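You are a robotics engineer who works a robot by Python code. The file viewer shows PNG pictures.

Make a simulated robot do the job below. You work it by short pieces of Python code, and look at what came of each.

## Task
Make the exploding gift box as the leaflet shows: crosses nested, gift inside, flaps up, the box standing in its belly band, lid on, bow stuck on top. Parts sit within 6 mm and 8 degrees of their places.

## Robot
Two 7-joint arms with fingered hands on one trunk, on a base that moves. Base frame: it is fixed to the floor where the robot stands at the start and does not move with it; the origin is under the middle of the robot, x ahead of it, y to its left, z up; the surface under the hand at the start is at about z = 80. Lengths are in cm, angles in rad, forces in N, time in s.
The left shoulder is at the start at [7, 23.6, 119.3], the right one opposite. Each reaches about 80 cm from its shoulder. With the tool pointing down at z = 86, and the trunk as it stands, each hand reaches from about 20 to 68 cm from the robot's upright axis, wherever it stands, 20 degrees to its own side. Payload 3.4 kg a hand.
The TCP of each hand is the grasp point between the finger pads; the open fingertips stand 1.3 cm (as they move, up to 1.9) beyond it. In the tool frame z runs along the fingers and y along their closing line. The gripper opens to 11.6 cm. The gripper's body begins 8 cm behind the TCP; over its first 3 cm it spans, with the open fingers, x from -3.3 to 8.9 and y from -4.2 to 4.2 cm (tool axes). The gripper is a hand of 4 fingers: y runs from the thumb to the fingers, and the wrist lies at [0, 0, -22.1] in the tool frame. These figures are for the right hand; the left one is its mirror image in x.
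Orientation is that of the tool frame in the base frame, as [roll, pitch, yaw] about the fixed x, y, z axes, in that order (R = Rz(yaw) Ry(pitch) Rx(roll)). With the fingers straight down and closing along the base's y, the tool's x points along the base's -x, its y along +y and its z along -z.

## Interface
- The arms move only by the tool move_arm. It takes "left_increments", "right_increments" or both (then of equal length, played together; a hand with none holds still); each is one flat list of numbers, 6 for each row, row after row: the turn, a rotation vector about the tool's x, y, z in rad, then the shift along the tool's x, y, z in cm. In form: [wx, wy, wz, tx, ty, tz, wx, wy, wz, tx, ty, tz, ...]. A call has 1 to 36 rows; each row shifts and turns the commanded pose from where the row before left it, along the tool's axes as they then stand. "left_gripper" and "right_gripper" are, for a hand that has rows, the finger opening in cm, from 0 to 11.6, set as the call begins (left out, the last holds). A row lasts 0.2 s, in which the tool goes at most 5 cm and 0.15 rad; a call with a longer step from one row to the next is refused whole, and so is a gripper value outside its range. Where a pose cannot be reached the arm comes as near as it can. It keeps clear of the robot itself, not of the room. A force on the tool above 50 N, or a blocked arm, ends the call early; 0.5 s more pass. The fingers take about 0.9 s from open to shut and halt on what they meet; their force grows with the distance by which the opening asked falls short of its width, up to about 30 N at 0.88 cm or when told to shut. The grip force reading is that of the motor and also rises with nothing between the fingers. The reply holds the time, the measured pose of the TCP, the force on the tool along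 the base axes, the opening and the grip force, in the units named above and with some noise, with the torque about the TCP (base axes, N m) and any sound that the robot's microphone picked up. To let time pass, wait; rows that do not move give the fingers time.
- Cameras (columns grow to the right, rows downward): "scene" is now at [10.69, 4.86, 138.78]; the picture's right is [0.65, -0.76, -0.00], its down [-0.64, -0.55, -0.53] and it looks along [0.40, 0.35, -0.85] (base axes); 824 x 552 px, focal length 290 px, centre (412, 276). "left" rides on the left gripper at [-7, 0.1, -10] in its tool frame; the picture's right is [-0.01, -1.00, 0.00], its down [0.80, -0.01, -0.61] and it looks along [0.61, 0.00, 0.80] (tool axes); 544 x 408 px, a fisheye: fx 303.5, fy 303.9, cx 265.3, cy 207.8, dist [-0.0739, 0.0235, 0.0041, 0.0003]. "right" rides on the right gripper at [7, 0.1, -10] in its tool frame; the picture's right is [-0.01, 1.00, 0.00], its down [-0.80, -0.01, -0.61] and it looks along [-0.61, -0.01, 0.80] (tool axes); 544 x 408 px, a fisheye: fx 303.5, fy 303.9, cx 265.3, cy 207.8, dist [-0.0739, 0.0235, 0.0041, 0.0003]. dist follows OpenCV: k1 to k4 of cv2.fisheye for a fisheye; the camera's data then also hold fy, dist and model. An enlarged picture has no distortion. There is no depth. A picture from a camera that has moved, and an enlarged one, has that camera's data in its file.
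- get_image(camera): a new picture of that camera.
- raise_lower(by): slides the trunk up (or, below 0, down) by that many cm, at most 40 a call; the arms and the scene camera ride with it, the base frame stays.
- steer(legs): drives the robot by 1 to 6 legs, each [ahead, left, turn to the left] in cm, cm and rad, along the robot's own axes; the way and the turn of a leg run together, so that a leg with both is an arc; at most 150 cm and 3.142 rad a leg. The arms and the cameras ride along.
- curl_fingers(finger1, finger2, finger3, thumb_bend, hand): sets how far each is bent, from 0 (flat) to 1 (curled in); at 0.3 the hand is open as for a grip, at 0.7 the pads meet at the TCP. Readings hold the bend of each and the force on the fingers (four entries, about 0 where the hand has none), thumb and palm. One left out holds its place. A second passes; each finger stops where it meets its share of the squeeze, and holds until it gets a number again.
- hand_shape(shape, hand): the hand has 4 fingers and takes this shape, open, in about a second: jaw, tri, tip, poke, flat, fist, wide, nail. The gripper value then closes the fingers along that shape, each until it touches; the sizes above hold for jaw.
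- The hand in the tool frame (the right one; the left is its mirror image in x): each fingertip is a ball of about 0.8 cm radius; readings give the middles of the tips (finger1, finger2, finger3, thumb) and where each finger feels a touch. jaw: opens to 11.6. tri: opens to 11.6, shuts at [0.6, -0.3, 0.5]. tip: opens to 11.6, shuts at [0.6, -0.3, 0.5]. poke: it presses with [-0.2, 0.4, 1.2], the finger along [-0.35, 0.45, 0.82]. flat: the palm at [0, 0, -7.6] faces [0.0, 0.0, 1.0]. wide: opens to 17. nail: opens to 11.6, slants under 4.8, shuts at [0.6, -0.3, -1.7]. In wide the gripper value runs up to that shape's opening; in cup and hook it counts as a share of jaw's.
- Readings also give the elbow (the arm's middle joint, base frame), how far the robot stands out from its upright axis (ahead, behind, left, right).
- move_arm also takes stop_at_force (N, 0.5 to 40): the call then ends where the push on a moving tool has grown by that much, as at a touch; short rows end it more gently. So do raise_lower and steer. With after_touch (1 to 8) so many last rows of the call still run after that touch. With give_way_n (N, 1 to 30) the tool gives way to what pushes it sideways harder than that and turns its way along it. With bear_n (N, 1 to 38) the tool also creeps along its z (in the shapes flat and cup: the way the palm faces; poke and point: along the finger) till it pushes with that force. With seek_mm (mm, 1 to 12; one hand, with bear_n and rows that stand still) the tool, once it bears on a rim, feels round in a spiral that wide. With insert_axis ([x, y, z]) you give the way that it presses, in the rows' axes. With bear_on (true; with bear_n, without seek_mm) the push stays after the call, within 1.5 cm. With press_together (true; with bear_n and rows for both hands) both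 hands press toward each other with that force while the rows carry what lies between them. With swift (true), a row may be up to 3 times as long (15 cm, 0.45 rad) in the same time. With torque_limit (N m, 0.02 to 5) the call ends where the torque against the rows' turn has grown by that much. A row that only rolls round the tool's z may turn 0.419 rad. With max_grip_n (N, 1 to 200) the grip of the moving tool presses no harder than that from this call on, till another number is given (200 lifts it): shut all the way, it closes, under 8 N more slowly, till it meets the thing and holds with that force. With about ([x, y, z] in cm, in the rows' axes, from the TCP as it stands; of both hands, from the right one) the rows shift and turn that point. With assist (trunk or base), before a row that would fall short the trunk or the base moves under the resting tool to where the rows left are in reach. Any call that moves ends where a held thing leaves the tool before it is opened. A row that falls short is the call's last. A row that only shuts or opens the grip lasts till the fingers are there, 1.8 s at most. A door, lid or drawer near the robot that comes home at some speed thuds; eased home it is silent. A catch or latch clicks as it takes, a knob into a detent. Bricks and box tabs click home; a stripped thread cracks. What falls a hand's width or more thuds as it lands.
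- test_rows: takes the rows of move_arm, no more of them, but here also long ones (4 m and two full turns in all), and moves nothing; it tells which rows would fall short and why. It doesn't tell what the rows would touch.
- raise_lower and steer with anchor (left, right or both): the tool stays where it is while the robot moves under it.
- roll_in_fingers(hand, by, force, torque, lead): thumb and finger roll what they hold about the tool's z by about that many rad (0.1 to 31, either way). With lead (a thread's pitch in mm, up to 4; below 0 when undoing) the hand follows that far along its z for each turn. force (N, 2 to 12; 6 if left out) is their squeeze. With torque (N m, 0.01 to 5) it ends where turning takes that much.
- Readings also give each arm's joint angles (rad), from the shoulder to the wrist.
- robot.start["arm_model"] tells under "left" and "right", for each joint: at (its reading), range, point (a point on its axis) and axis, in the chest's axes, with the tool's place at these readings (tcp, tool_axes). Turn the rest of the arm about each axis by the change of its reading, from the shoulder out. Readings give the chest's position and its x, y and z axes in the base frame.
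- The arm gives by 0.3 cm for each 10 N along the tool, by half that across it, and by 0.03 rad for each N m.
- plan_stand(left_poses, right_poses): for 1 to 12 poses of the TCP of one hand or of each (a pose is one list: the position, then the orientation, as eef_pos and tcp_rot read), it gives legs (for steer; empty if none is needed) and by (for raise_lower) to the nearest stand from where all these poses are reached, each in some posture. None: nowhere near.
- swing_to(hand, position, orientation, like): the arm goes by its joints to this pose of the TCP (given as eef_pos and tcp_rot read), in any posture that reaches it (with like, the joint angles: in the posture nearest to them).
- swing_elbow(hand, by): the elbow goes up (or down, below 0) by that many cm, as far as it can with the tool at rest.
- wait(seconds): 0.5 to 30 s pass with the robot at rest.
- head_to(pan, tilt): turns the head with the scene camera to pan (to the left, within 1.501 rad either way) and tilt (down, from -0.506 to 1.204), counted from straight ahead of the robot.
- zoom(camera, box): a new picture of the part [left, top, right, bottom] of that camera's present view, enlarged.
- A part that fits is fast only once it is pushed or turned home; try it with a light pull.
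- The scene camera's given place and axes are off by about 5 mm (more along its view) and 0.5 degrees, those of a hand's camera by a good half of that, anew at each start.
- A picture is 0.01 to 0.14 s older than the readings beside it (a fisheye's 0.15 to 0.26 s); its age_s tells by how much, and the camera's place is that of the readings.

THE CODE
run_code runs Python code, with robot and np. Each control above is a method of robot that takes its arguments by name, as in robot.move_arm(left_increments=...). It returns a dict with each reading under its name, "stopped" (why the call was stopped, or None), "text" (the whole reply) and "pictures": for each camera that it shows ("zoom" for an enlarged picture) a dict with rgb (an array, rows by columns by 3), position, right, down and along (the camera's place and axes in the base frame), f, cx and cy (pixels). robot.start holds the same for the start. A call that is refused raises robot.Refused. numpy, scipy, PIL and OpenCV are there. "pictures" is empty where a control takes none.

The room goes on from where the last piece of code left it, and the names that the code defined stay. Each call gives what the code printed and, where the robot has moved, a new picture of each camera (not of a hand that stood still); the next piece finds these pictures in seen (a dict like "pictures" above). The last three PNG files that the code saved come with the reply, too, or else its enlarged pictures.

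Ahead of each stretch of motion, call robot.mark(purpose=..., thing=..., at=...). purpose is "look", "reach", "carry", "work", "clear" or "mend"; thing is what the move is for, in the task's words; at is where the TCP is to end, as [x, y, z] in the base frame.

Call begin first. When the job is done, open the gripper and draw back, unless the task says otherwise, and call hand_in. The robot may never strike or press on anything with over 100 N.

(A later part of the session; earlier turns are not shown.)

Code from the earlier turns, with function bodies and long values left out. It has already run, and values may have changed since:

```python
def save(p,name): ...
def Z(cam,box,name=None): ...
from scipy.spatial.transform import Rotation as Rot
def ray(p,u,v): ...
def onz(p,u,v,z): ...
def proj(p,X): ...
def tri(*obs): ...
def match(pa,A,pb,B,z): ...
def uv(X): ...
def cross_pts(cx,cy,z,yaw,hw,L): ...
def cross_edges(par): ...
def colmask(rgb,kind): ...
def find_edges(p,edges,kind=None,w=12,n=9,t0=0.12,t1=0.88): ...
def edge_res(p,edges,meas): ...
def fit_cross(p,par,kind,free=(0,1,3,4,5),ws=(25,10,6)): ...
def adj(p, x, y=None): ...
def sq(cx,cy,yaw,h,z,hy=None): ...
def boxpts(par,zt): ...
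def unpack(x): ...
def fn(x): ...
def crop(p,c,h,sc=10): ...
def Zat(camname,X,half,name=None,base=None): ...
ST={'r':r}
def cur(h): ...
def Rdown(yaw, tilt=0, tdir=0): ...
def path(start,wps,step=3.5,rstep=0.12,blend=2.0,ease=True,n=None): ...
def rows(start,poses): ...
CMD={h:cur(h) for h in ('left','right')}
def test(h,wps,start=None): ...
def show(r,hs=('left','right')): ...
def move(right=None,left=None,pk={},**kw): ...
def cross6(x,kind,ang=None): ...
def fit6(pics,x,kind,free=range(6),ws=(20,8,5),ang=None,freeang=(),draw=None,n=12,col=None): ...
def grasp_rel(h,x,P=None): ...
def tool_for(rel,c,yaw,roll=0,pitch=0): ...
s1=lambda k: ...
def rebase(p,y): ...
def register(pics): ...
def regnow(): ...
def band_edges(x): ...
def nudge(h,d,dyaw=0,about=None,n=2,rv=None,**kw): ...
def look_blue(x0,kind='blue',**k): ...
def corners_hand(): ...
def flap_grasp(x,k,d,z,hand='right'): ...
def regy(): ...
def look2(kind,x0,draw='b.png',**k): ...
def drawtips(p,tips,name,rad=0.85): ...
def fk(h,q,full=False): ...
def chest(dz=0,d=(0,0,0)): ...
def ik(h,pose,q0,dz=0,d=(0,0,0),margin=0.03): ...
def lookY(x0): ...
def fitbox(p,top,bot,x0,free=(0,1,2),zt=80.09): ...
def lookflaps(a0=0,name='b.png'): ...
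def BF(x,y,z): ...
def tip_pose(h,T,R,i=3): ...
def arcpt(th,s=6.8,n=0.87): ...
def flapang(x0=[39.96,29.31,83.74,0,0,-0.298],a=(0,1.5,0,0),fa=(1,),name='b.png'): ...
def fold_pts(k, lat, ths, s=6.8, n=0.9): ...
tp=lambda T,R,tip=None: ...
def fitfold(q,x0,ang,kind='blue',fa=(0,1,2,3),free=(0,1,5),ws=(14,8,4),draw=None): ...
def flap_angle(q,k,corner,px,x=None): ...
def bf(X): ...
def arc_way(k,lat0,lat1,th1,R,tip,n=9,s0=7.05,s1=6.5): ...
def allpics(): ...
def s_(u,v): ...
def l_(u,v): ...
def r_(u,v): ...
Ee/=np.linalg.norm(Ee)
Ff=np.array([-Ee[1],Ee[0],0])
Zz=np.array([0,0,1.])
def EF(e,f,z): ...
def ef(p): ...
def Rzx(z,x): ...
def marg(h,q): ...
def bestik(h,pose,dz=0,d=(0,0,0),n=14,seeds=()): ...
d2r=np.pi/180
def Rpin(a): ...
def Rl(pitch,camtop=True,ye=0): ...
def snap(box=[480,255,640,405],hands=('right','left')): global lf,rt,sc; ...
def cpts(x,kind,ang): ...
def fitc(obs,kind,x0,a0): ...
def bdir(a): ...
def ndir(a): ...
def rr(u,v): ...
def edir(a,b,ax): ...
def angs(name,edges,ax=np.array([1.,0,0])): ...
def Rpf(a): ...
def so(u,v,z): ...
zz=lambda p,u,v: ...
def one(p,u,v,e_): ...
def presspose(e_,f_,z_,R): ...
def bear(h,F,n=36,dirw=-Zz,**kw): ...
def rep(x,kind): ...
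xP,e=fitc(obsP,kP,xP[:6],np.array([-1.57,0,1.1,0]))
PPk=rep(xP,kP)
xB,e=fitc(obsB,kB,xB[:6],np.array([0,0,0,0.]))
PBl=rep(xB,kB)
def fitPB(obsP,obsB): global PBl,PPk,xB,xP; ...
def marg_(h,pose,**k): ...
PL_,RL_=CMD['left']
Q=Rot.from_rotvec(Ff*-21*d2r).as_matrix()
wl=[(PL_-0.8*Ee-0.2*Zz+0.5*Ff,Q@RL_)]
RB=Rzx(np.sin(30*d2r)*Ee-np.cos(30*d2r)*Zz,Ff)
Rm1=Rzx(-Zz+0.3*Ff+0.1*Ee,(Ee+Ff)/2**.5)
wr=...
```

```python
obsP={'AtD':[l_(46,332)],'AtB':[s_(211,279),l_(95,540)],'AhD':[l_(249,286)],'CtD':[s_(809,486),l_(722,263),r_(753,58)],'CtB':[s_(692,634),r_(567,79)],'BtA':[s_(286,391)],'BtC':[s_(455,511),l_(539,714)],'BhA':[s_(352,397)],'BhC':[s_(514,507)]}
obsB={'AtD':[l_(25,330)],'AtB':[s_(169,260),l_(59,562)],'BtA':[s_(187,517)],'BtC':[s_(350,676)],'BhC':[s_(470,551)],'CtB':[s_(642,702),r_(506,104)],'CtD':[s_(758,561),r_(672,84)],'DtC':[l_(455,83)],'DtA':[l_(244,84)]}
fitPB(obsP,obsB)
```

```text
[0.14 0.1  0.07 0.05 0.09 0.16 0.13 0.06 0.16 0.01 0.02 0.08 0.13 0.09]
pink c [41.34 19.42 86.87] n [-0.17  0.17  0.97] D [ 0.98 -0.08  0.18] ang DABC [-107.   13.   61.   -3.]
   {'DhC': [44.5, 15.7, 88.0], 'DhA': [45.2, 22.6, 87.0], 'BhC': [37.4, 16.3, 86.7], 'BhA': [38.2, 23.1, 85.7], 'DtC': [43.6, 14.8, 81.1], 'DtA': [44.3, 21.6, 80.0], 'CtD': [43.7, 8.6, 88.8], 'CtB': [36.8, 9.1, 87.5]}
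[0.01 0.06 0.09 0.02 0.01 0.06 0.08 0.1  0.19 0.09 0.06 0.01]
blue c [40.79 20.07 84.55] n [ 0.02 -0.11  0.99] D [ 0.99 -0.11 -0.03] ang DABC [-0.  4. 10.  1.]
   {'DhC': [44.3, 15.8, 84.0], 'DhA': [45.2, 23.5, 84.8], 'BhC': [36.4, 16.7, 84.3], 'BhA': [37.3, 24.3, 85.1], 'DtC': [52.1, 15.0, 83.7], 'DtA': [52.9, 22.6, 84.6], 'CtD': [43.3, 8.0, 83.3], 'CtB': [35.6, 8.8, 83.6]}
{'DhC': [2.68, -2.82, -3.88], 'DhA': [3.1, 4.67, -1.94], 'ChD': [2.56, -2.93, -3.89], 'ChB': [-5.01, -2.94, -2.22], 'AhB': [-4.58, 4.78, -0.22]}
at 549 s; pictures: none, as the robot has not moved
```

```python
def blueframe():
    R=Rot.from_rotvec(xB[3:6]).as_matrix();d=R[:,0].copy();d[2]=0;d/=np.linalg.norm(d);return xB[:3].copy(),d,np.cross(Zz,d)
c_,dD,dA=blueframe()
def poseB(tip,dD,dA,sl=30):
    R=Rzx(np.sin(sl*d2r)*dD-np.cos(sl*d2r)*Zz,dA);return (tip-R@np.array([0,6.6,0.5]),R)
def poseD(tip,dD,dA,sl=0):
    R=Rzx(-np.sin(sl*d2r)*dD-np.cos(sl*d2r)*Zz,-dA);return (tip-R@np.array([0,6.6,0.5]),R)
CMD['left']=cur('left');CMD['right']=cur('right');PL_,RL_=CMD['left']
flat=lambda p,z_:np.array([p[0],p[1],z_])
pD=poseD(flat(c_+7.2*dD+0.6*dA,88.5),dD,dA)
pB_=poseB(flat(c_-9.3*dD-1.0*dA,88.0),dD,dA)
wl=[(PL_,RL_),(PL_+5.5*Zz+0.5*Ee+1.5*Ff,RL_),(EF(49,20.5,99),Rzx(-Zz+0.1*Ee-0.1*Ff,-Ee-0.8*Ff)),(pD[0]+4*Zz+0.5*Ee,pD[1]),pD]
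wr=[poseB(EF(30.5,11,96),dD,dA),pB_]
print(ef(pD[0]).round(1),ef(pB_[0]).round(1))
test('left',wl[1:]);test('right',wr)
```

```text
[54.6 19.2 89. ] [25.5 20.8 85.1]
every row is in reach
left fingertips at the last pose, as now bent (base frame): [[44.7, 37.4, 89.0], [45.7, 33.7, 88.8], [46.7, 33.9, 88.9], [45.8, 37.5, 89.0]]
every row is in reach
right fingertips at the last pose, as now bent (base frame): [[23.0, 30.9, 87.9], [23.8, 27.2, 87.9], [12.6, 24.7, 81.3], [11.8, 28.4, 81.4]]
at 552 s; pictures: scene
```

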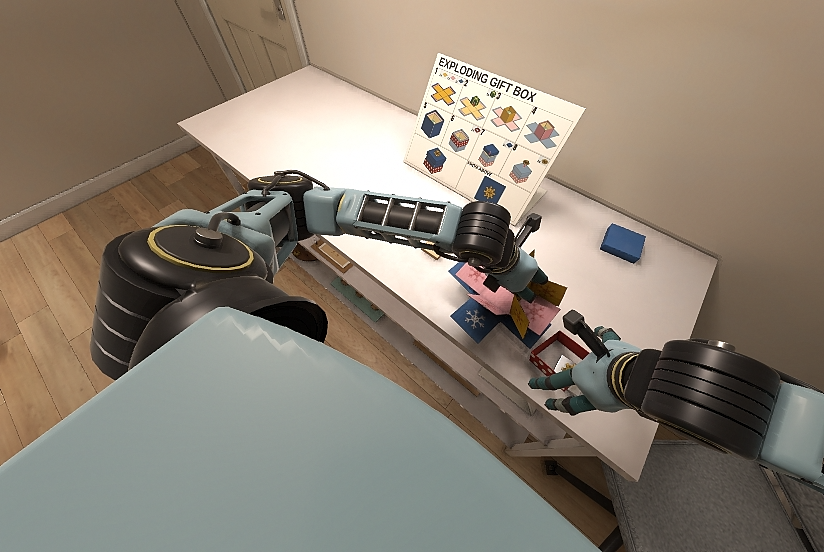

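```python
robot.mark(purpose='mend',thing='blue cross',at=list(pD[0]))
ps=path(CMD['left'],wl[1:],step=2.5);n=len(ps)
pr_=path(CMD['right'],wr,n=n+2)
r=robot.move_arm(left_increments=[0.]*12+list(rows(CMD['left'],ps)),right_increments=rows(CMD['right'],pr_),left_gripper=11.6);ST['r']=r;show(r)
CMD['left']=ps[-1];CMD['right']=pr_[-1]
S=snap([440,225,610,370],('left','right'))
```

```text
t 557.6 stopped None
left pos [45.64, 35.66, 89.05] rot [-3.14, -0.001, -1.356] F [-0.4, -0.7, 1.0] T [0.0, -0.02, -0.01] w 11.53 gf 0.1 ff [0.1, 0.1, 0.0, 0.1, 0.1, 0.0]
   tips [[-1.85, 6.63, 0.55], [1.9, 6.59, 0.48], [1.94, -6.6, 0.5], [-1.77, -6.48, 0.54]] q [1.152, 0.12, -1.047, 0.838, -2.19, 1.606, 0.499] elbow [15.6, 41.86, 111.73]
right pos [17.52, 27.68, 85.02] rot [2.622, -0.005, 1.782] F [0.1, 0.2, 0.3] T [0.03, 0.02, -0.01] w 11.58 gf 0.0 ff [0.0, 0.0, 0.0, 0.0, 0.0, 0.1]
   tips [[1.91, 6.63, 0.39], [-1.87, 6.55, 0.58], [-1.88, -6.57, 0.53], [1.98, -6.7, 0.38]] q [1.342, -0.25, -2.016, 1.78, 0.848, -1.583, 2.292] elbow [26.55, 4.64, 114.75]
  + left joints allow a turn about the tool's z of : [3.491, -2.618]
  + right joints allow a turn about the tool's z of : [1.396, -1.571]
at 559 s; pictures: scene, right, left, scene.png, left.png, right.png
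```

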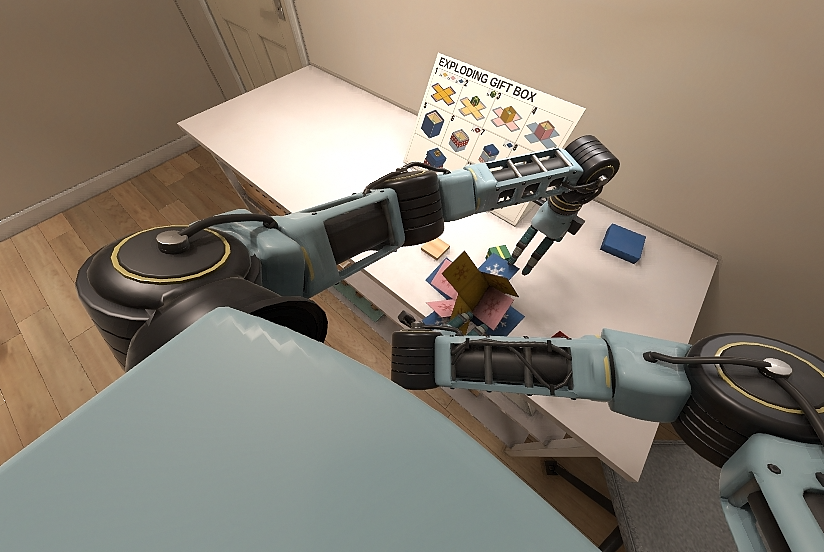

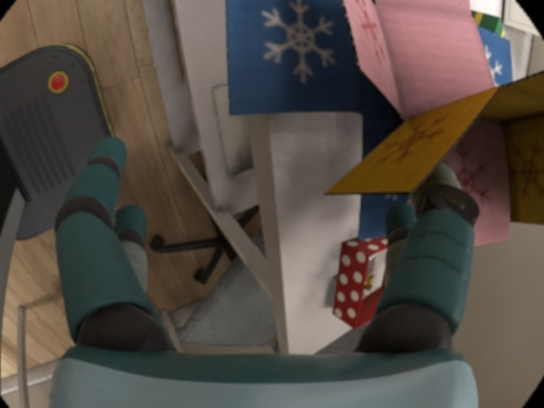

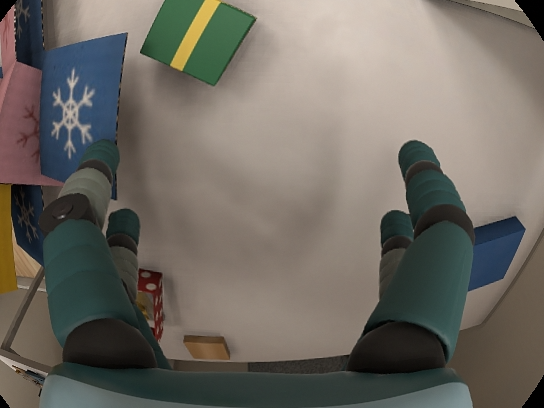

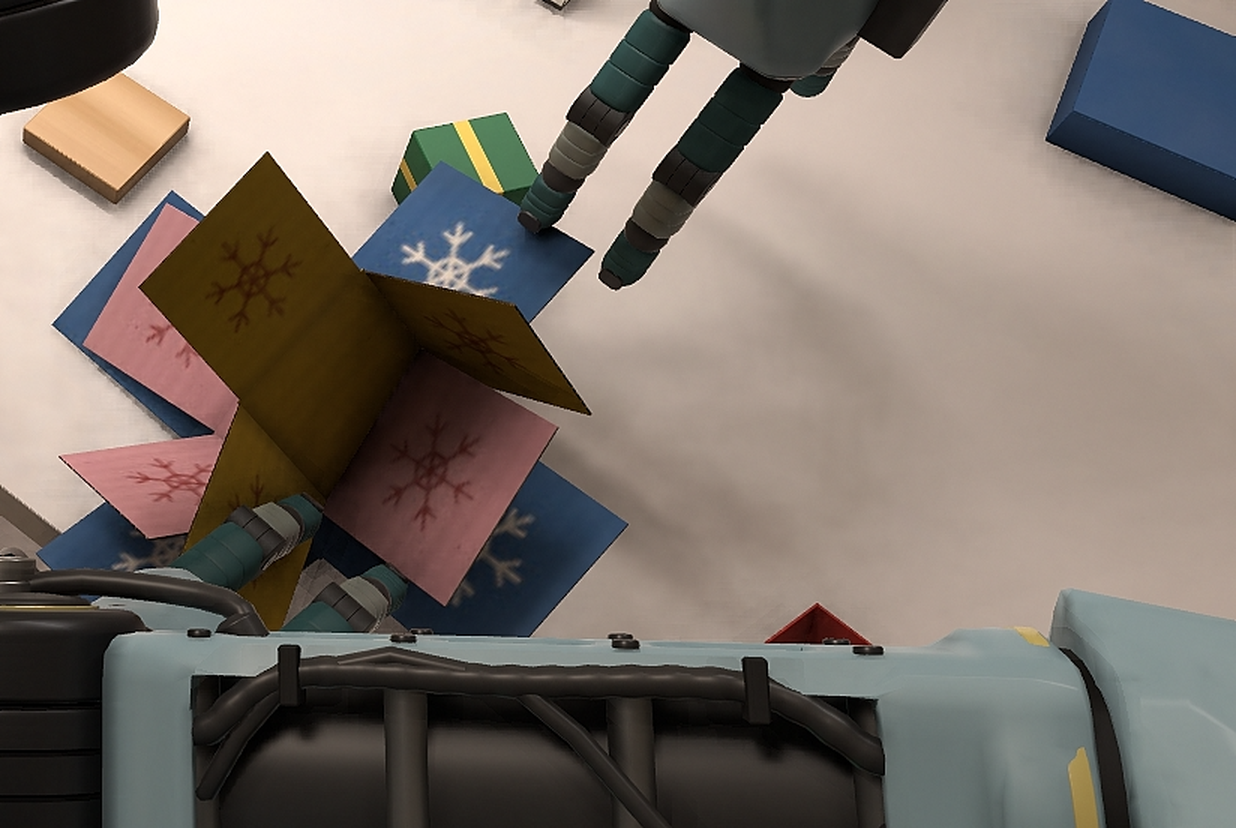

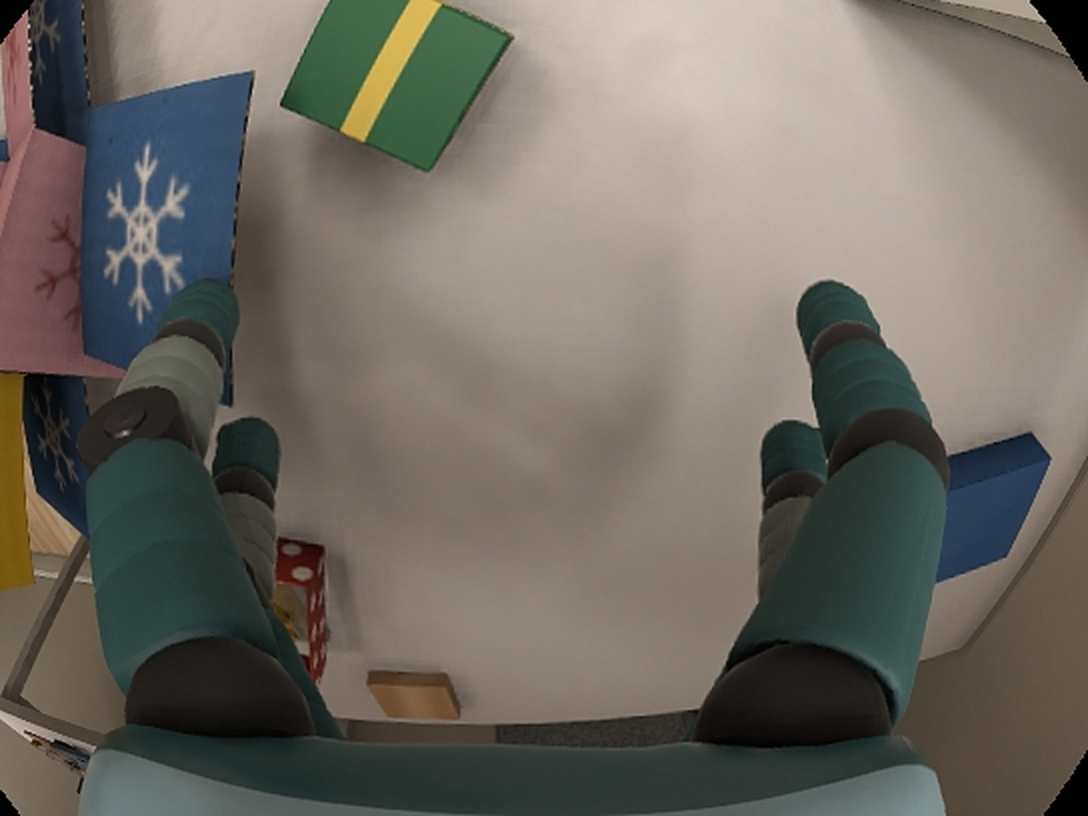

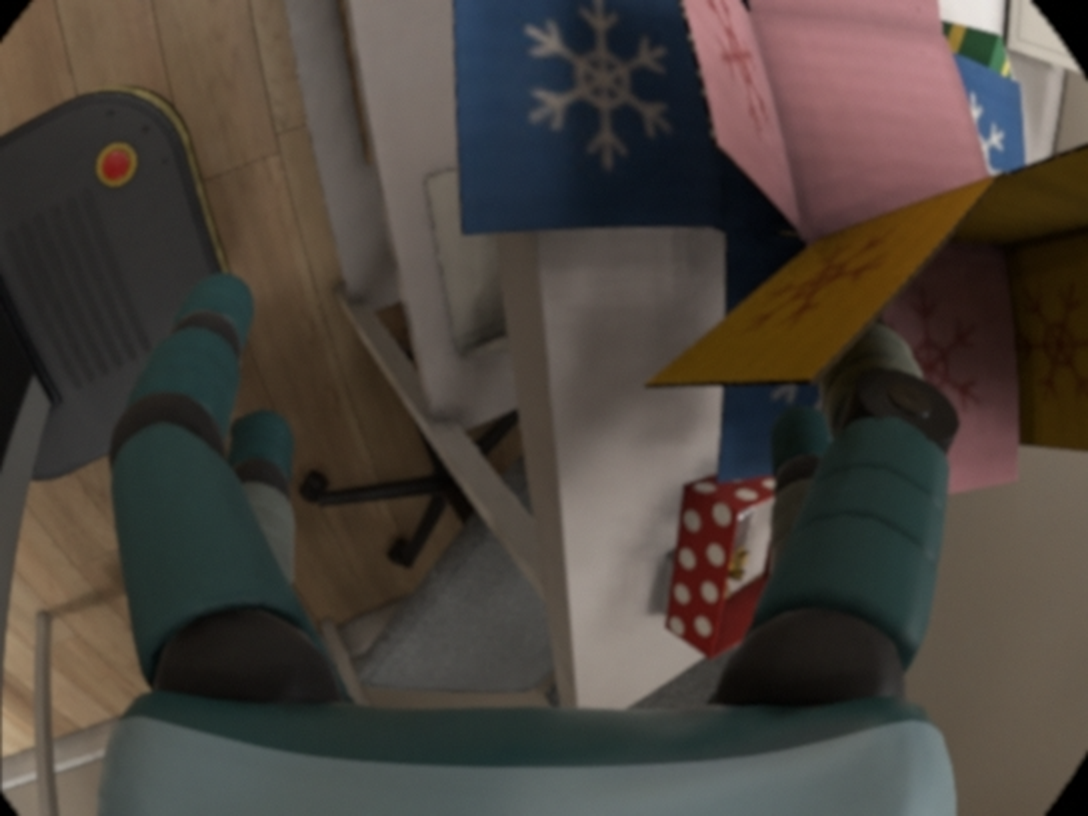

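```python
obsP={'AtD':[s_(167,203)],'AtB':[s_(83,345)],'CtD':[s_(558,428),r_(1018,480)],'CtB':[s_(445,605)],'BtA':[s_(58,457)],'BtC':[s_(148,539),r_(717,145)],'BhA':[s_(214,434)],'BhC':[r_(803,239)],'DhA':[l_(35,126)]}
obsB={'AtD':[s_(172,191)],'AtB':[s_(52,324)],'BtA':[s_(36,554)],'BtC':[r_(463,234)],'BhC':[r_(720,228),s_(318,560)],'CtB':[r_(719,482)],'CtD':[s_(628,524)],'DtC':[l_(232,406),s_(594,251)],'DtA':[l_(254,71),s_(440,161)],'DhA':[l_(88,109)],'DhC':[l_(84,352)]}
xP[:3]+=4*Ff-3*Ee;xB[:3]+=4*Ff-3*Ee
fitPB(obsP,obsB)
for h in ('left','right'):
    P_,R_=cur(h);print(h,[ef(P_+R_@np.array(t)).round(1).tolist() for t in ST['r'][h+'_fingertips']])
```

```text
[0.02 0.02 0.04 0.06 0.04 0.06 0.02 0.08 0.02 0.07 0.09]
pink c [37.62 24.72 85.48] n [-0.44  0.62  0.64] D [0.84 0.05 0.53] ang DABC [-107.   28.   60.   -1.]
   {'DhC': [39.6, 22.2, 89.3], 'DhA': [41.7, 27.6, 85.5], 'BhC': [33.5, 21.8, 85.5], 'BhA': [35.6, 27.3, 81.6], 'DtC': [40.8, 17.8, 83.8], 'DtA': [42.9, 23.3, 80.0], 'CtD': [37.4, 16.5, 93.2], 'CtB': [31.4, 16.2, 89.4]}
[0.03 0.03 0.03 0.07 0.02 0.12 0.04 0.13 0.03 0.03 0.03 0.02 0.05 0.05]
blue c [37.91 24.25 83.11] n [-0.34  0.35  0.87] D [ 0.91 -0.1   0.4 ] ang DABC [-3. 15. 21.  1.]
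   {'DhC': [40.7, 20.2, 85.8], 'DhA': [42.4, 27.4, 83.6], 'BhC': [33.4, 21.0, 82.6], 'BhA': [35.2, 28.3, 80.4], 'DtC': [47.9, 19.3, 88.5], 'DtA': [49.7, 26.5, 86.3], 'CtD': [38.7, 13.0, 88.2], 'CtB': [31.6, 13.8, 85.1]}
{'DhC': [2.54, -2.74, -3.94], 'DhA': [3.17, 4.63, -1.66], 'ChD': [2.41, -2.85, -3.95], 'ChB': [-5.16, -2.7, -2.31], 'AhB': [-4.5, 4.89, 0.04]}
left [[48.3, 21.8, 88.5], [47.9, 18.0, 88.6], [61.0, 16.5, 88.6], [61.3, 20.2, 88.5]]
right [[31.6, 21.8, 88.0], [31.2, 18.1, 87.8], [19.8, 19.4, 81.3], [20.1, 23.2, 81.4]]
at 559 s; pictures: none, as the robot has not moved
```

```python
Rb_=Rot.from_rotvec(xB[3:6]).as_matrix()
s1_=PPk['DtA'];s2_=PBl['ChB']+1.5*Rb_[:,0]-3.8*Rb_[:,2];print(ef(s1_).round(1),ef(s2_).round(1))
ax=(s1_-s2_)/np.linalg.norm(s1_-s2_)
for a_ in (15,20,25,30):
    Q=Rot.from_rotvec(ax*a_*d2r).as_matrix();T_=lambda p:s1_+Q@(p-s1_)
    print(a_,'n',ef(Q@Rb_[:,2]).round(2),{k:ef(T_(PBl[k])).round(1).tolist() for k in ('DhC','DhA','BhC','BhA')},'PDtC',ef(T_(PPk['DtC'])).round(1))
```

```text
[42.9 23.3 80. ] [36.1 19.4 80. ]
15 n [-0.22  0.14  0.97] {'DhC': [41.4, 19.0, 85.2], 'DhA': [43.0, 26.5, 84.4], 'BhC': [33.8, 20.4, 83.3], 'BhA': [35.3, 27.9, 82.5]} PDtC [41.2 17.1 82.7]
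20 n [-0.18  0.07  0.98] {'DhC': [41.6, 18.6, 84.9], 'DhA': [43.2, 26.2, 84.7], 'BhC': [33.9, 20.1, 83.4], 'BhA': [35.5, 27.7, 83.2]} PDtC [41.4 16.9 82.3]
25 n [-0.14 -0.01  0.99] {'DhC': [41.8, 18.2, 84.6], 'DhA': [43.4, 25.8, 84.9], 'BhC': [34.0, 19.8, 83.6], 'BhA': [35.6, 27.4, 83.8]} PDtC [41.4 16.7 81.9]
30 n [-0.09 -0.08  0.99] {'DhC': [42.0, 17.9, 84.2], 'DhA': [43.6, 25.4, 85.0], 'BhC': [34.2, 19.6, 83.7], 'BhA': [35.8, 27.1, 84.4]} PDtC [41.5 16.6 81.5]
at 559 s; pictures: none, as the robot has not moved
```

```python
yw=-11*d2r;dD=np.cos(yw)*Ee+np.sin(yw)*Ff;dA=np.cross(Zz,dD)
wl=[poseD(EF(44.3,22.2,88.0),dD,dA),poseD(EF(43.7,21.9,85.55),dD,dA)]
wr=[poseB(EF(28.5,17.5,87.5),dD,dA),poseB(EF(29.0,17.0,85.6),dD,dA)]
robot.mark(purpose='mend',thing='blue cross',at=list(wl[-1][0]))
r=move(left=wl,right=wr,pk=dict(n=12))
S=snap([420,225,590,370],('left','right'))
```

```text
t 562.0 stopped None
right pos [16.0, 24.57, 82.42] rot [2.621, 0.0, 1.706] F [-0.4, 0.1, 0.1] T [0.01, 0.0, -0.02] w 11.58 gf 0.1 ff [0.0, 0.1, 0.0, 0.1, 0.0, 0.1]
   tips [[1.91, 6.63, 0.39], [-1.87, 6.55, 0.58], [-1.88, -6.57, 0.53], [1.98, -6.7, 0.38]] q [1.253, -0.225, -2.073, 1.822, 0.785, -1.642, 2.41] elbow [26.23, 3.89, 112.18]
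left pos [41.11, 35.78, 86.09] rot [-3.141, 0.005, -1.437] F [0.3, 0.5, -1.2] T [-0.01, -0.01, 0.01] w 11.53 gf 0.0 ff [0.2, 0.0, 0.0, 0.0, 0.0, 0.1]
   tips [[-1.85, 6.63, 0.55], [1.9, 6.59, 0.48], [1.94, -6.6, 0.5], [-1.77, -6.48, 0.54]] q [0.993, 0.288, -1.047, 1.175, -2.213, 1.628, 0.543] elbow [11.97, 44.93, 108.24]
  + left joints allow a turn about the tool's z of : [3.665, -2.618]
  + right joints allow a turn about the tool's z of : [1.745, -5.585]
at 563 s; pictures: scene, right, left, scene.png, left.png, right.png
```

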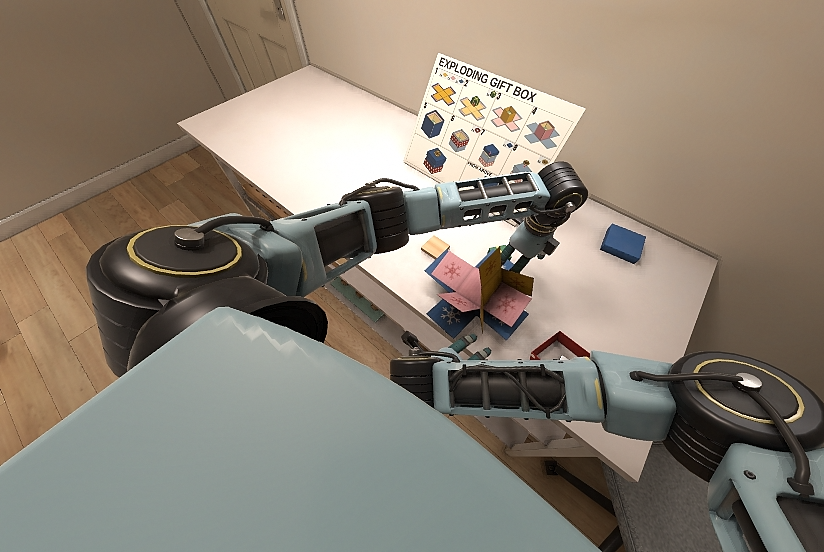

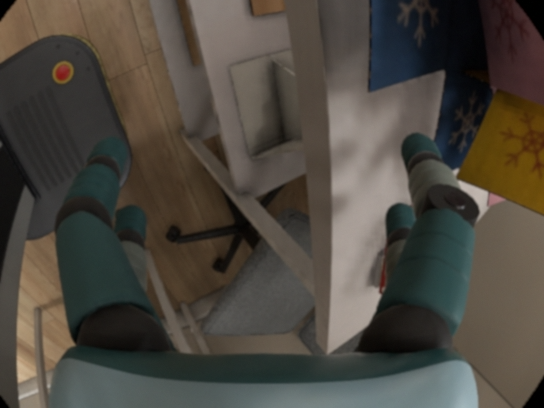

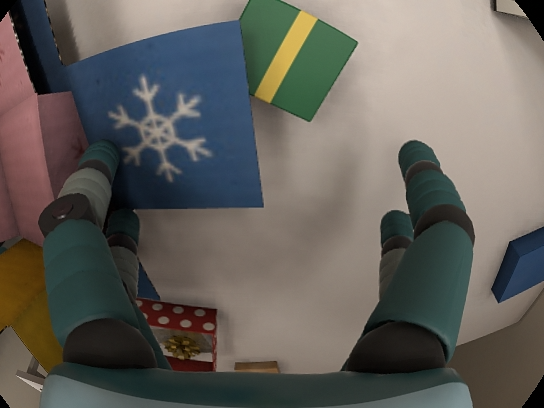

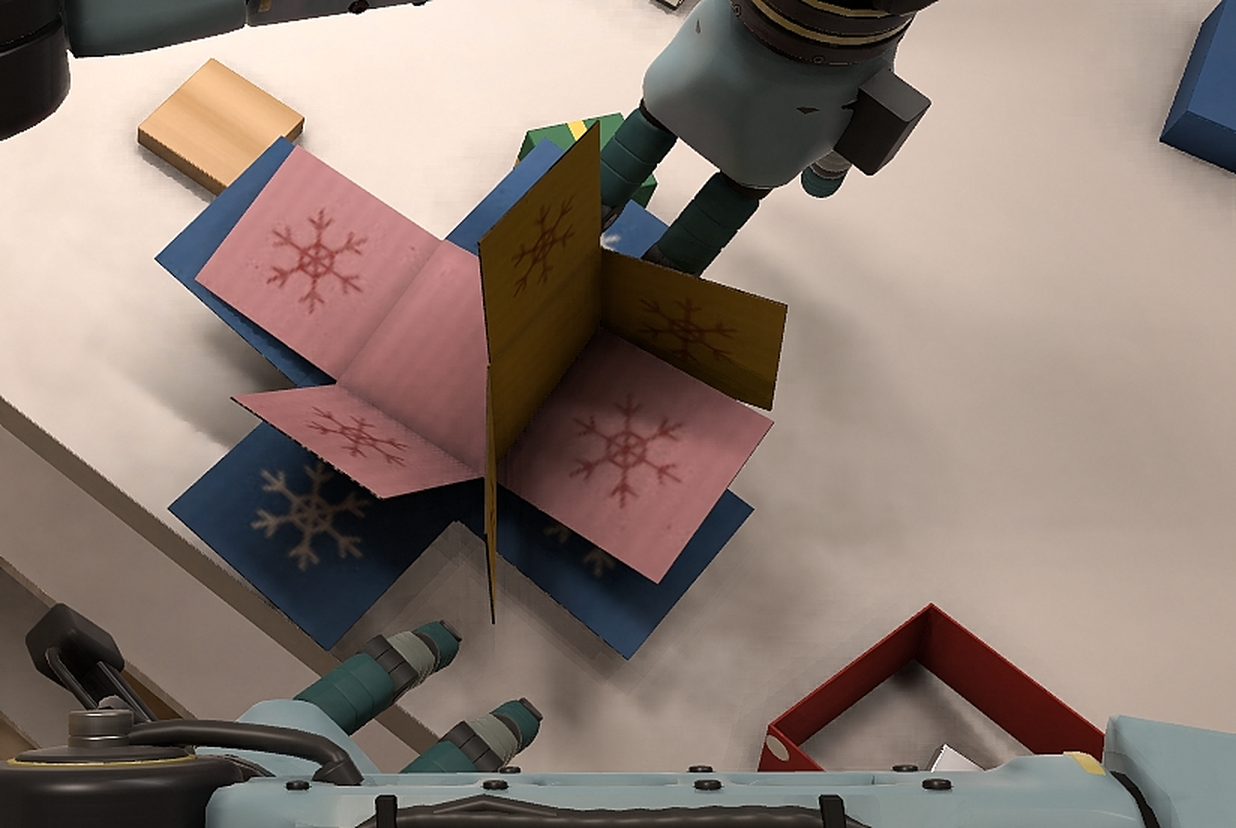

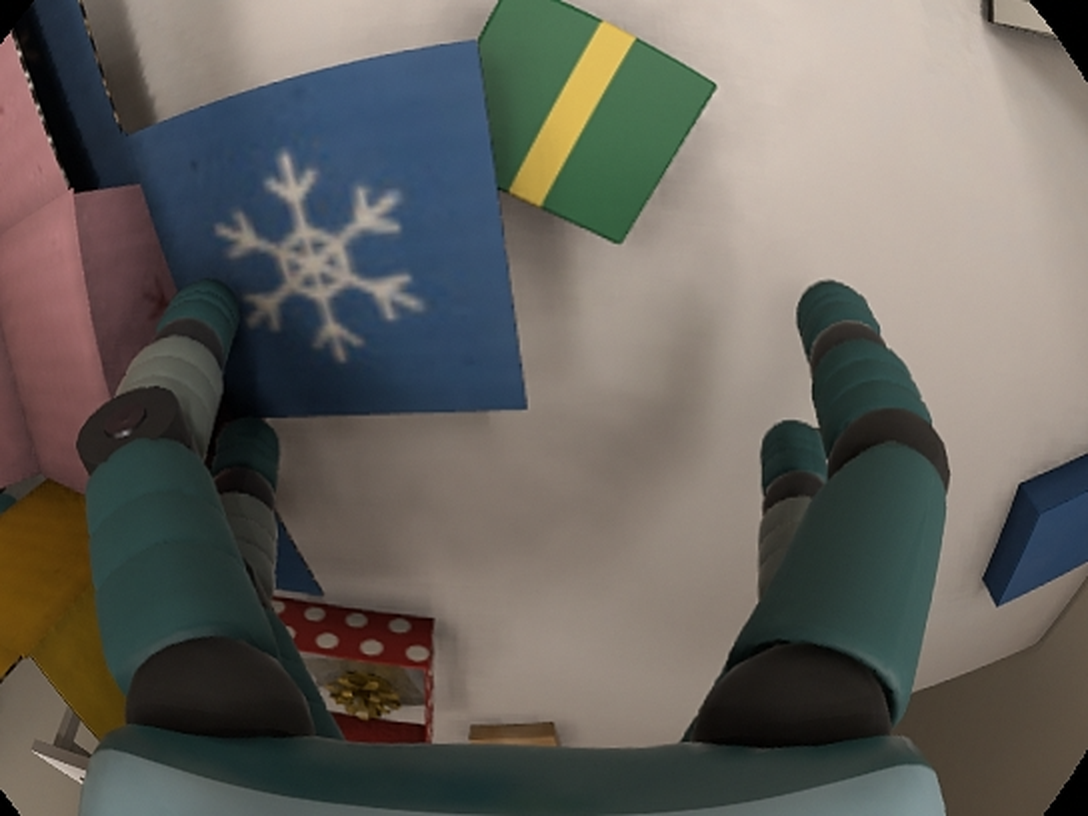

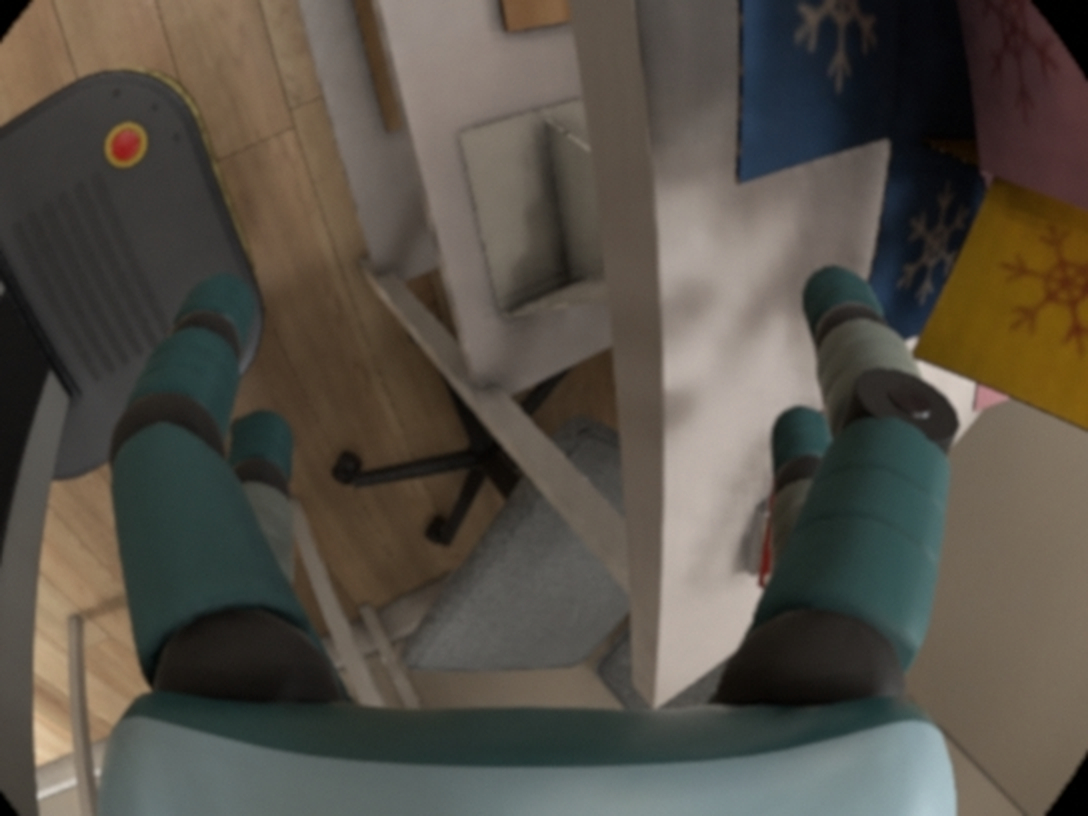

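```python
obsP={'AtD':[s_(295,145)],'AtB':[s_(195,277)],'CtD':[s_(774,423)],'CtB':[s_(657,583)],'BtA':[s_(231,398)],'BtC':[s_(381,498)],'BhA':[s_(336,383)],'BhC':[s_(488,478),r_(985,176)],'DhA':[l_(75,191),s_(445,240)]}
obsB={'AtD':[s_(282,136)],'AtB':[s_(154,259)],'BtA':[s_(167,509)],'BtC':[r_(739,182),s_(330,650)],'BhC':[r_(888,140),s_(456,521)],'CtB':[s_(627,660)],'CtD':[s_(754,509),l_(324,596)],'DtC':[l_(527,409)],'DtA':[l_(476,40),s_(547,140)],'DhA':[l_(127,135)]}
fitPB(obsP,obsB)
def tipsw():
  for h in ('left','right'):
    P_,R_=cur(h);print(h,[ef(P_+R_@np.array(t)).round(1).tolist() for t in ST['r'][h+'_fingertips']])
tipsw()
```

```text
[0.11 0.06 0.03 0.03 0.03 0.06 0.06 0.17 0.26 0.05 0.06]
pink c [39.25 24.31 86.63] n [-0.31  0.27  0.91] D [ 0.95 -0.01  0.32] ang DABC [-107.   20.   60.   -0.]
   {'DhC': [42.3, 20.9, 88.7], 'DhA': [43.0, 27.6, 86.9], 'BhC': [35.5, 21.0, 86.4], 'BhA': [36.2, 27.7, 84.6], 'DtC': [42.4, 19.1, 81.8], 'DtA': [43.1, 25.8, 80.0], 'CtD': [41.5, 14.0, 90.4], 'CtB': [34.9, 14.0, 88.2]}
[0.01 0.04 0.04 0.15 0.12 0.23 0.12 0.07 0.11 0.08 0.07 0.05 0.06 0.  ]
blue c [38.93 24.66 84.17] n [-0.13 -0.03  0.99] D [ 0.99 -0.08  0.13] ang DABC [-1.  7. 16.  2.]
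   {'DhC': [42.6, 20.5, 84.5], 'DhA': [43.2, 28.2, 84.8], 'BhC': [34.7, 21.1, 83.5], 'BhA': [35.3, 28.8, 83.8], 'DtC': [50.3, 19.8, 85.4], 'DtA': [50.9, 27.5, 85.7], 'CtD': [41.8, 12.6, 84.5], 'CtB': [34.1, 13.2, 83.5]}
{'DhC': [2.51, -2.83, -3.98], 'DhA': [3.11, 4.57, -1.77], 'ChD': [2.39, -2.94, -3.99], 'ChB': [-5.19, -2.81, -2.38], 'AhB': [-4.57, 4.81, -0.09]}
left [[44.2, 23.8, 85.6], [43.6, 20.1, 85.6], [56.5, 17.6, 85.6], [57.1, 21.2, 85.6]]
right [[29.2, 18.9, 85.4], [28.5, 15.2, 85.2], [17.3, 17.3, 78.7], [17.9, 21.2, 78.8]]
at 563 s; pictures: none, as the robot has not moved
```

```python
yw=-5*d2r;dD=np.cos(yw)*Ee+np.sin(yw)*Ff;dA=np.cross(Zz,dD)
wr=[poseB(EF(32.3,19.6,85.0),dD,dA),poseB(EF(35.3,20.4,84.45),dD,dA)]
wl=[poseD(EF(44.0,22.3,85.6),dD,dA),poseD(EF(43.9,24.6,85.65),dD,dA)]
robot.mark(purpose='mend',thing='blue cross',at=list(wr[-1][0]))
r=move(left=wl,right=wr,pk=dict(n=12))
S=snap([420,225,590,370],('left','right'))
```

```text
t 566.5 stopped None
right pos [21.16, 29.18, 81.44] rot [2.619, -0.001, 1.809] F [-0.4, 0.3, 0.7] T [0.0, -0.06, 0.05] w 11.58 gf 0.0 ff [0.2, 0.0, 0.0, 0.1, 0.1, 0.0]
   tips [[1.91, 6.63, 0.39], [-1.87, 6.55, 0.58], [-1.88, -6.57, 0.53], [1.98, -6.7, 0.38]] q [1.286, -0.225, -2.063, 1.628, 0.78, -1.457, 2.178] elbow [26.35, 3.79, 113.04]
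left pos [40.09, 39.15, 86.23] rot [-3.139, 0.002, -1.338] F [0.6, 0.5, 1.0] T [-0.03, 0.01, 0.03] w 11.53 gf 0.0 ff [0.2, 0.0, 0.2, 0.0, 0.1, 0.1]
   tips [[-1.85, 6.63, 0.55], [1.9, 6.59, 0.48], [1.94, -6.6, 0.5], [-1.77, -6.48, 0.54]] q [0.974, 0.374, -1.016, 1.223, -2.197, 1.635, 0.595] elbow [10.43, 47.49, 108.23]
  + right_touch : [[1.9, 6.23, 1.19], None, None, None]
  + left joints allow a turn about the tool's z of : [3.665, -2.618]
  + right joints allow a turn about the tool's z of : [1.571, -5.236]
at 568 s; pictures: scene, right, left, scene.png, left.png, right.png
```

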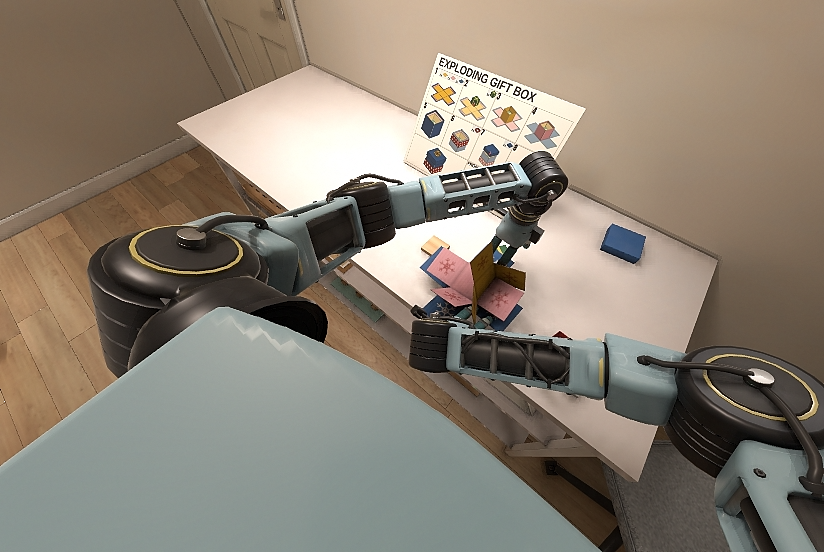

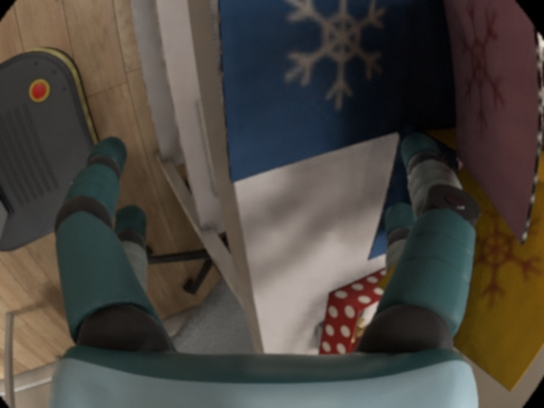

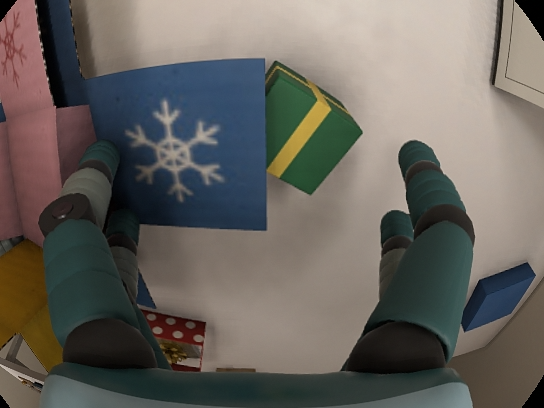

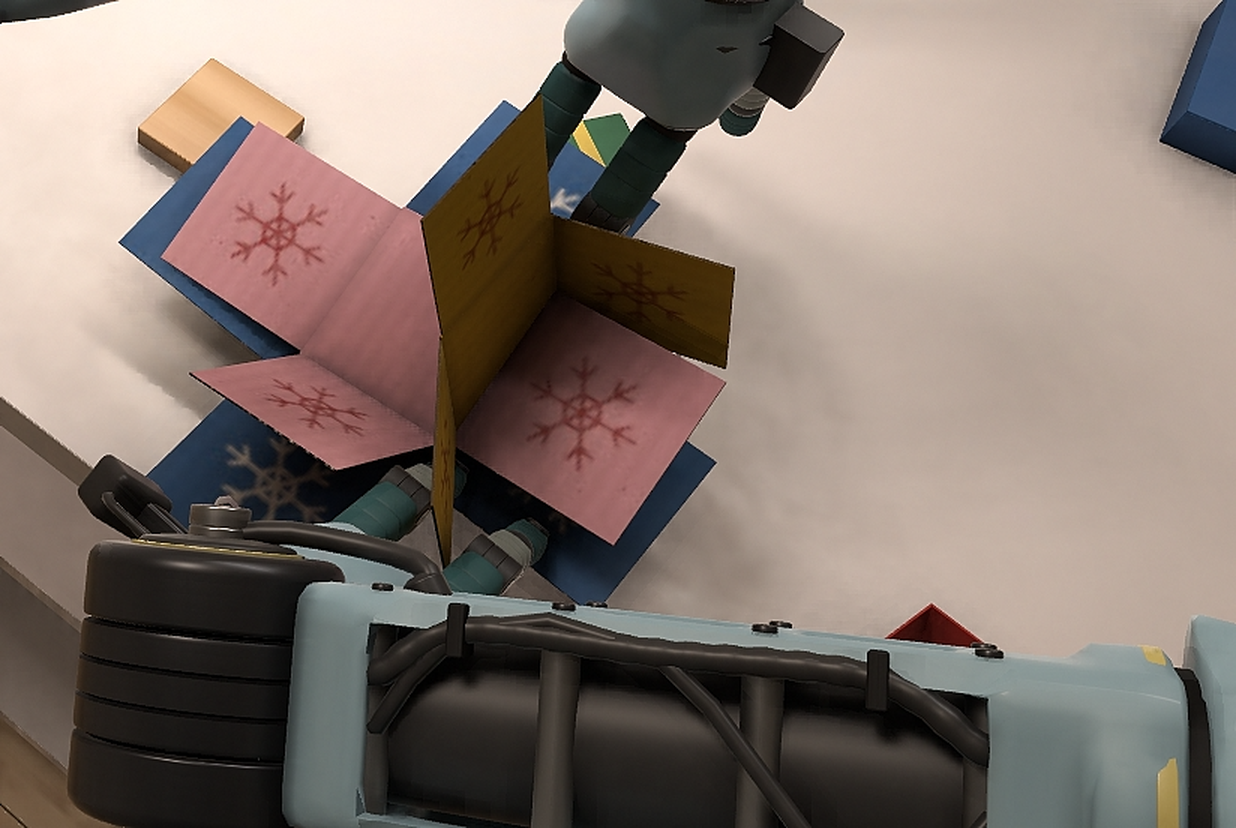

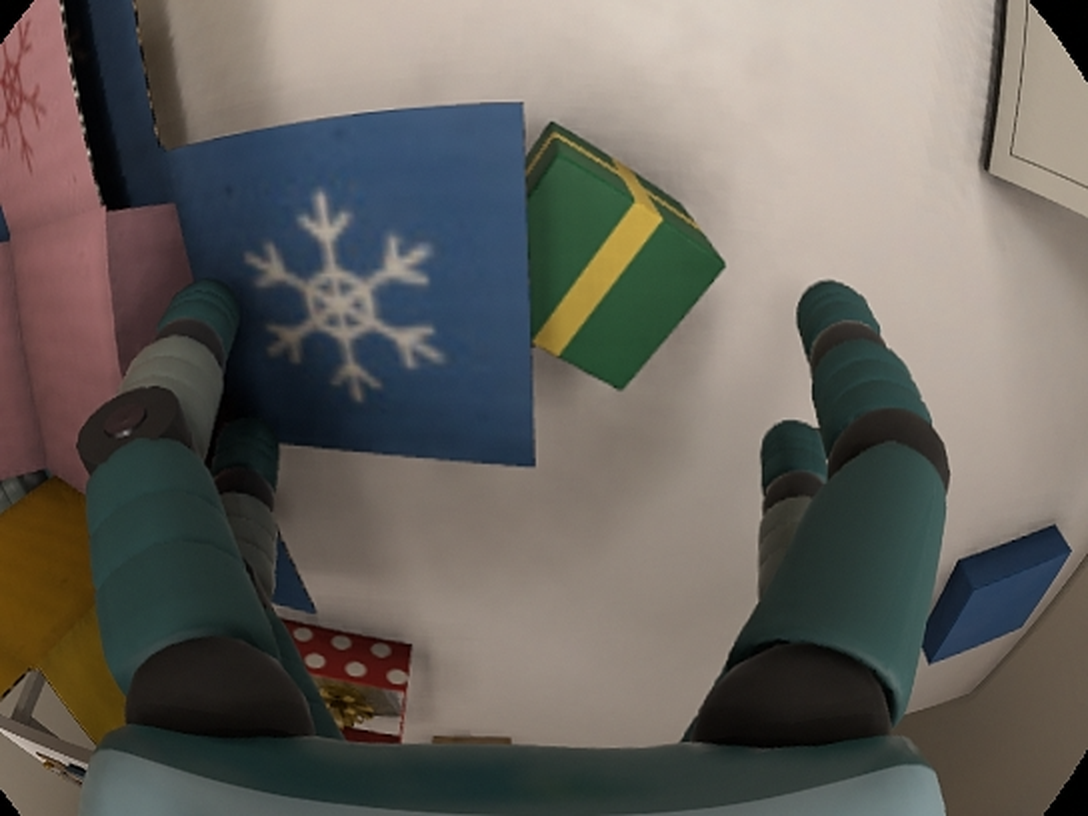

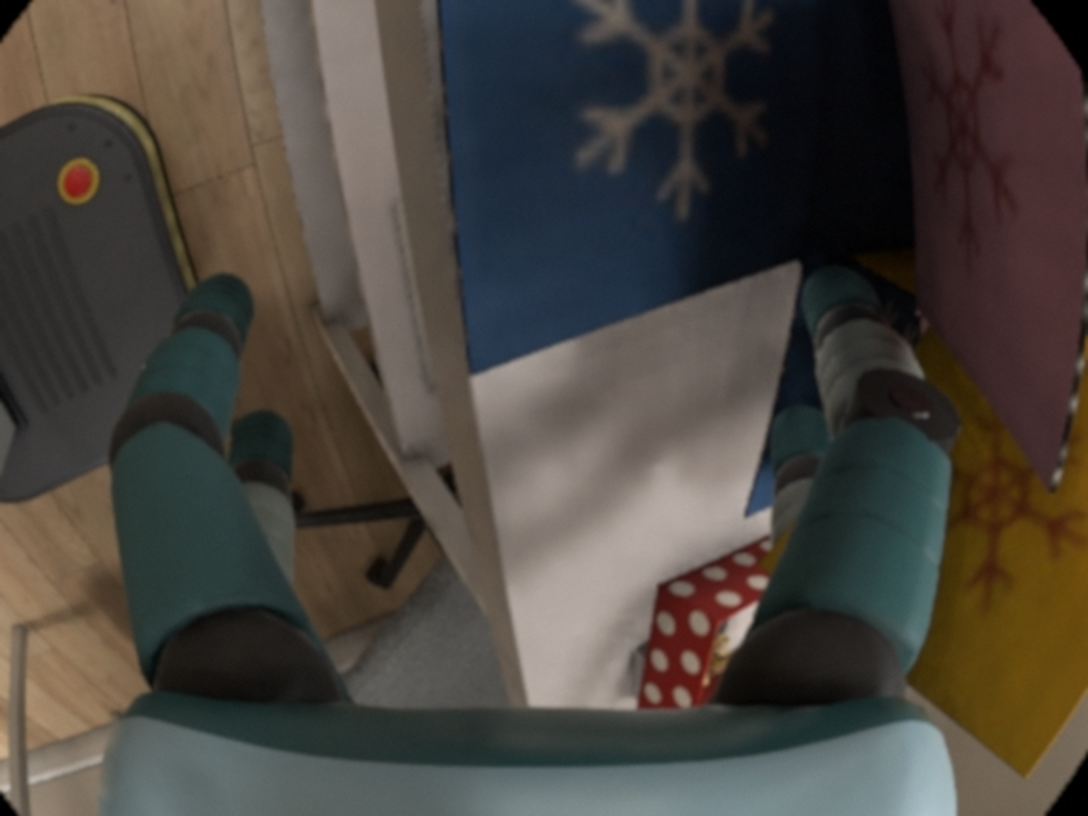

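```python
wl=[(CMD['left'][0]-6*Ff-0.15*Zz+0.3*Ee,CMD['left'][1])];wr=[(CMD['right'][0]-6*Ff-0.1*Zz+0.4*Ee,CMD['right'][1])]
robot.mark(purpose='mend',thing='blue cross',at=list(wl[-1][0]))
r=move(left=wl,right=wr,pk=dict(n=12))
S=snap([420,225,590,370],('left','right'))
```

```text
t 570.7 stopped None
right pos [23.41, 23.61, 81.3] rot [2.62, -0.002, 1.809] F [-0.3, 0.3, 0.3] T [0.0, 0.0, 0.01] w 11.58 gf 0.0 ff [0.1, 0.0, 0.0, 0.0, 0.0, 0.0]
   tips [[1.91, 6.63, 0.39], [-1.87, 6.55, 0.58], [-1.88, -6.57, 0.53], [1.98, -6.7, 0.38]] q [1.346, -0.04, -2.112, 1.847, 0.724, -1.443, 2.232] elbow [29.63, -0.68, 114.49]
left pos [42.43, 33.47, 86.13] rot [-3.139, 0.002, -1.338] F [0.1, 0.5, 0.5] T [-0.01, 0.01, 0.02] w 11.53 gf 0.1 ff [0.0, 0.0, 0.0, 0.1, 0.0, 0.0]
   tips [[-1.85, 6.63, 0.55], [1.9, 6.59, 0.48], [1.94, -6.6, 0.5], [-1.77, -6.48, 0.54]] q [1.025, 0.199, -1.059, 1.079, -2.225, 1.618, 0.648] elbow [13.63, 43.47, 108.4]
  + left joints allow a turn about the tool's z of : [3.665, -2.618]
  + right joints allow a turn about the tool's z of : [2.094, -2.269]
at 572 s; pictures: scene, right, left, scene.png, left.png, right.png
```

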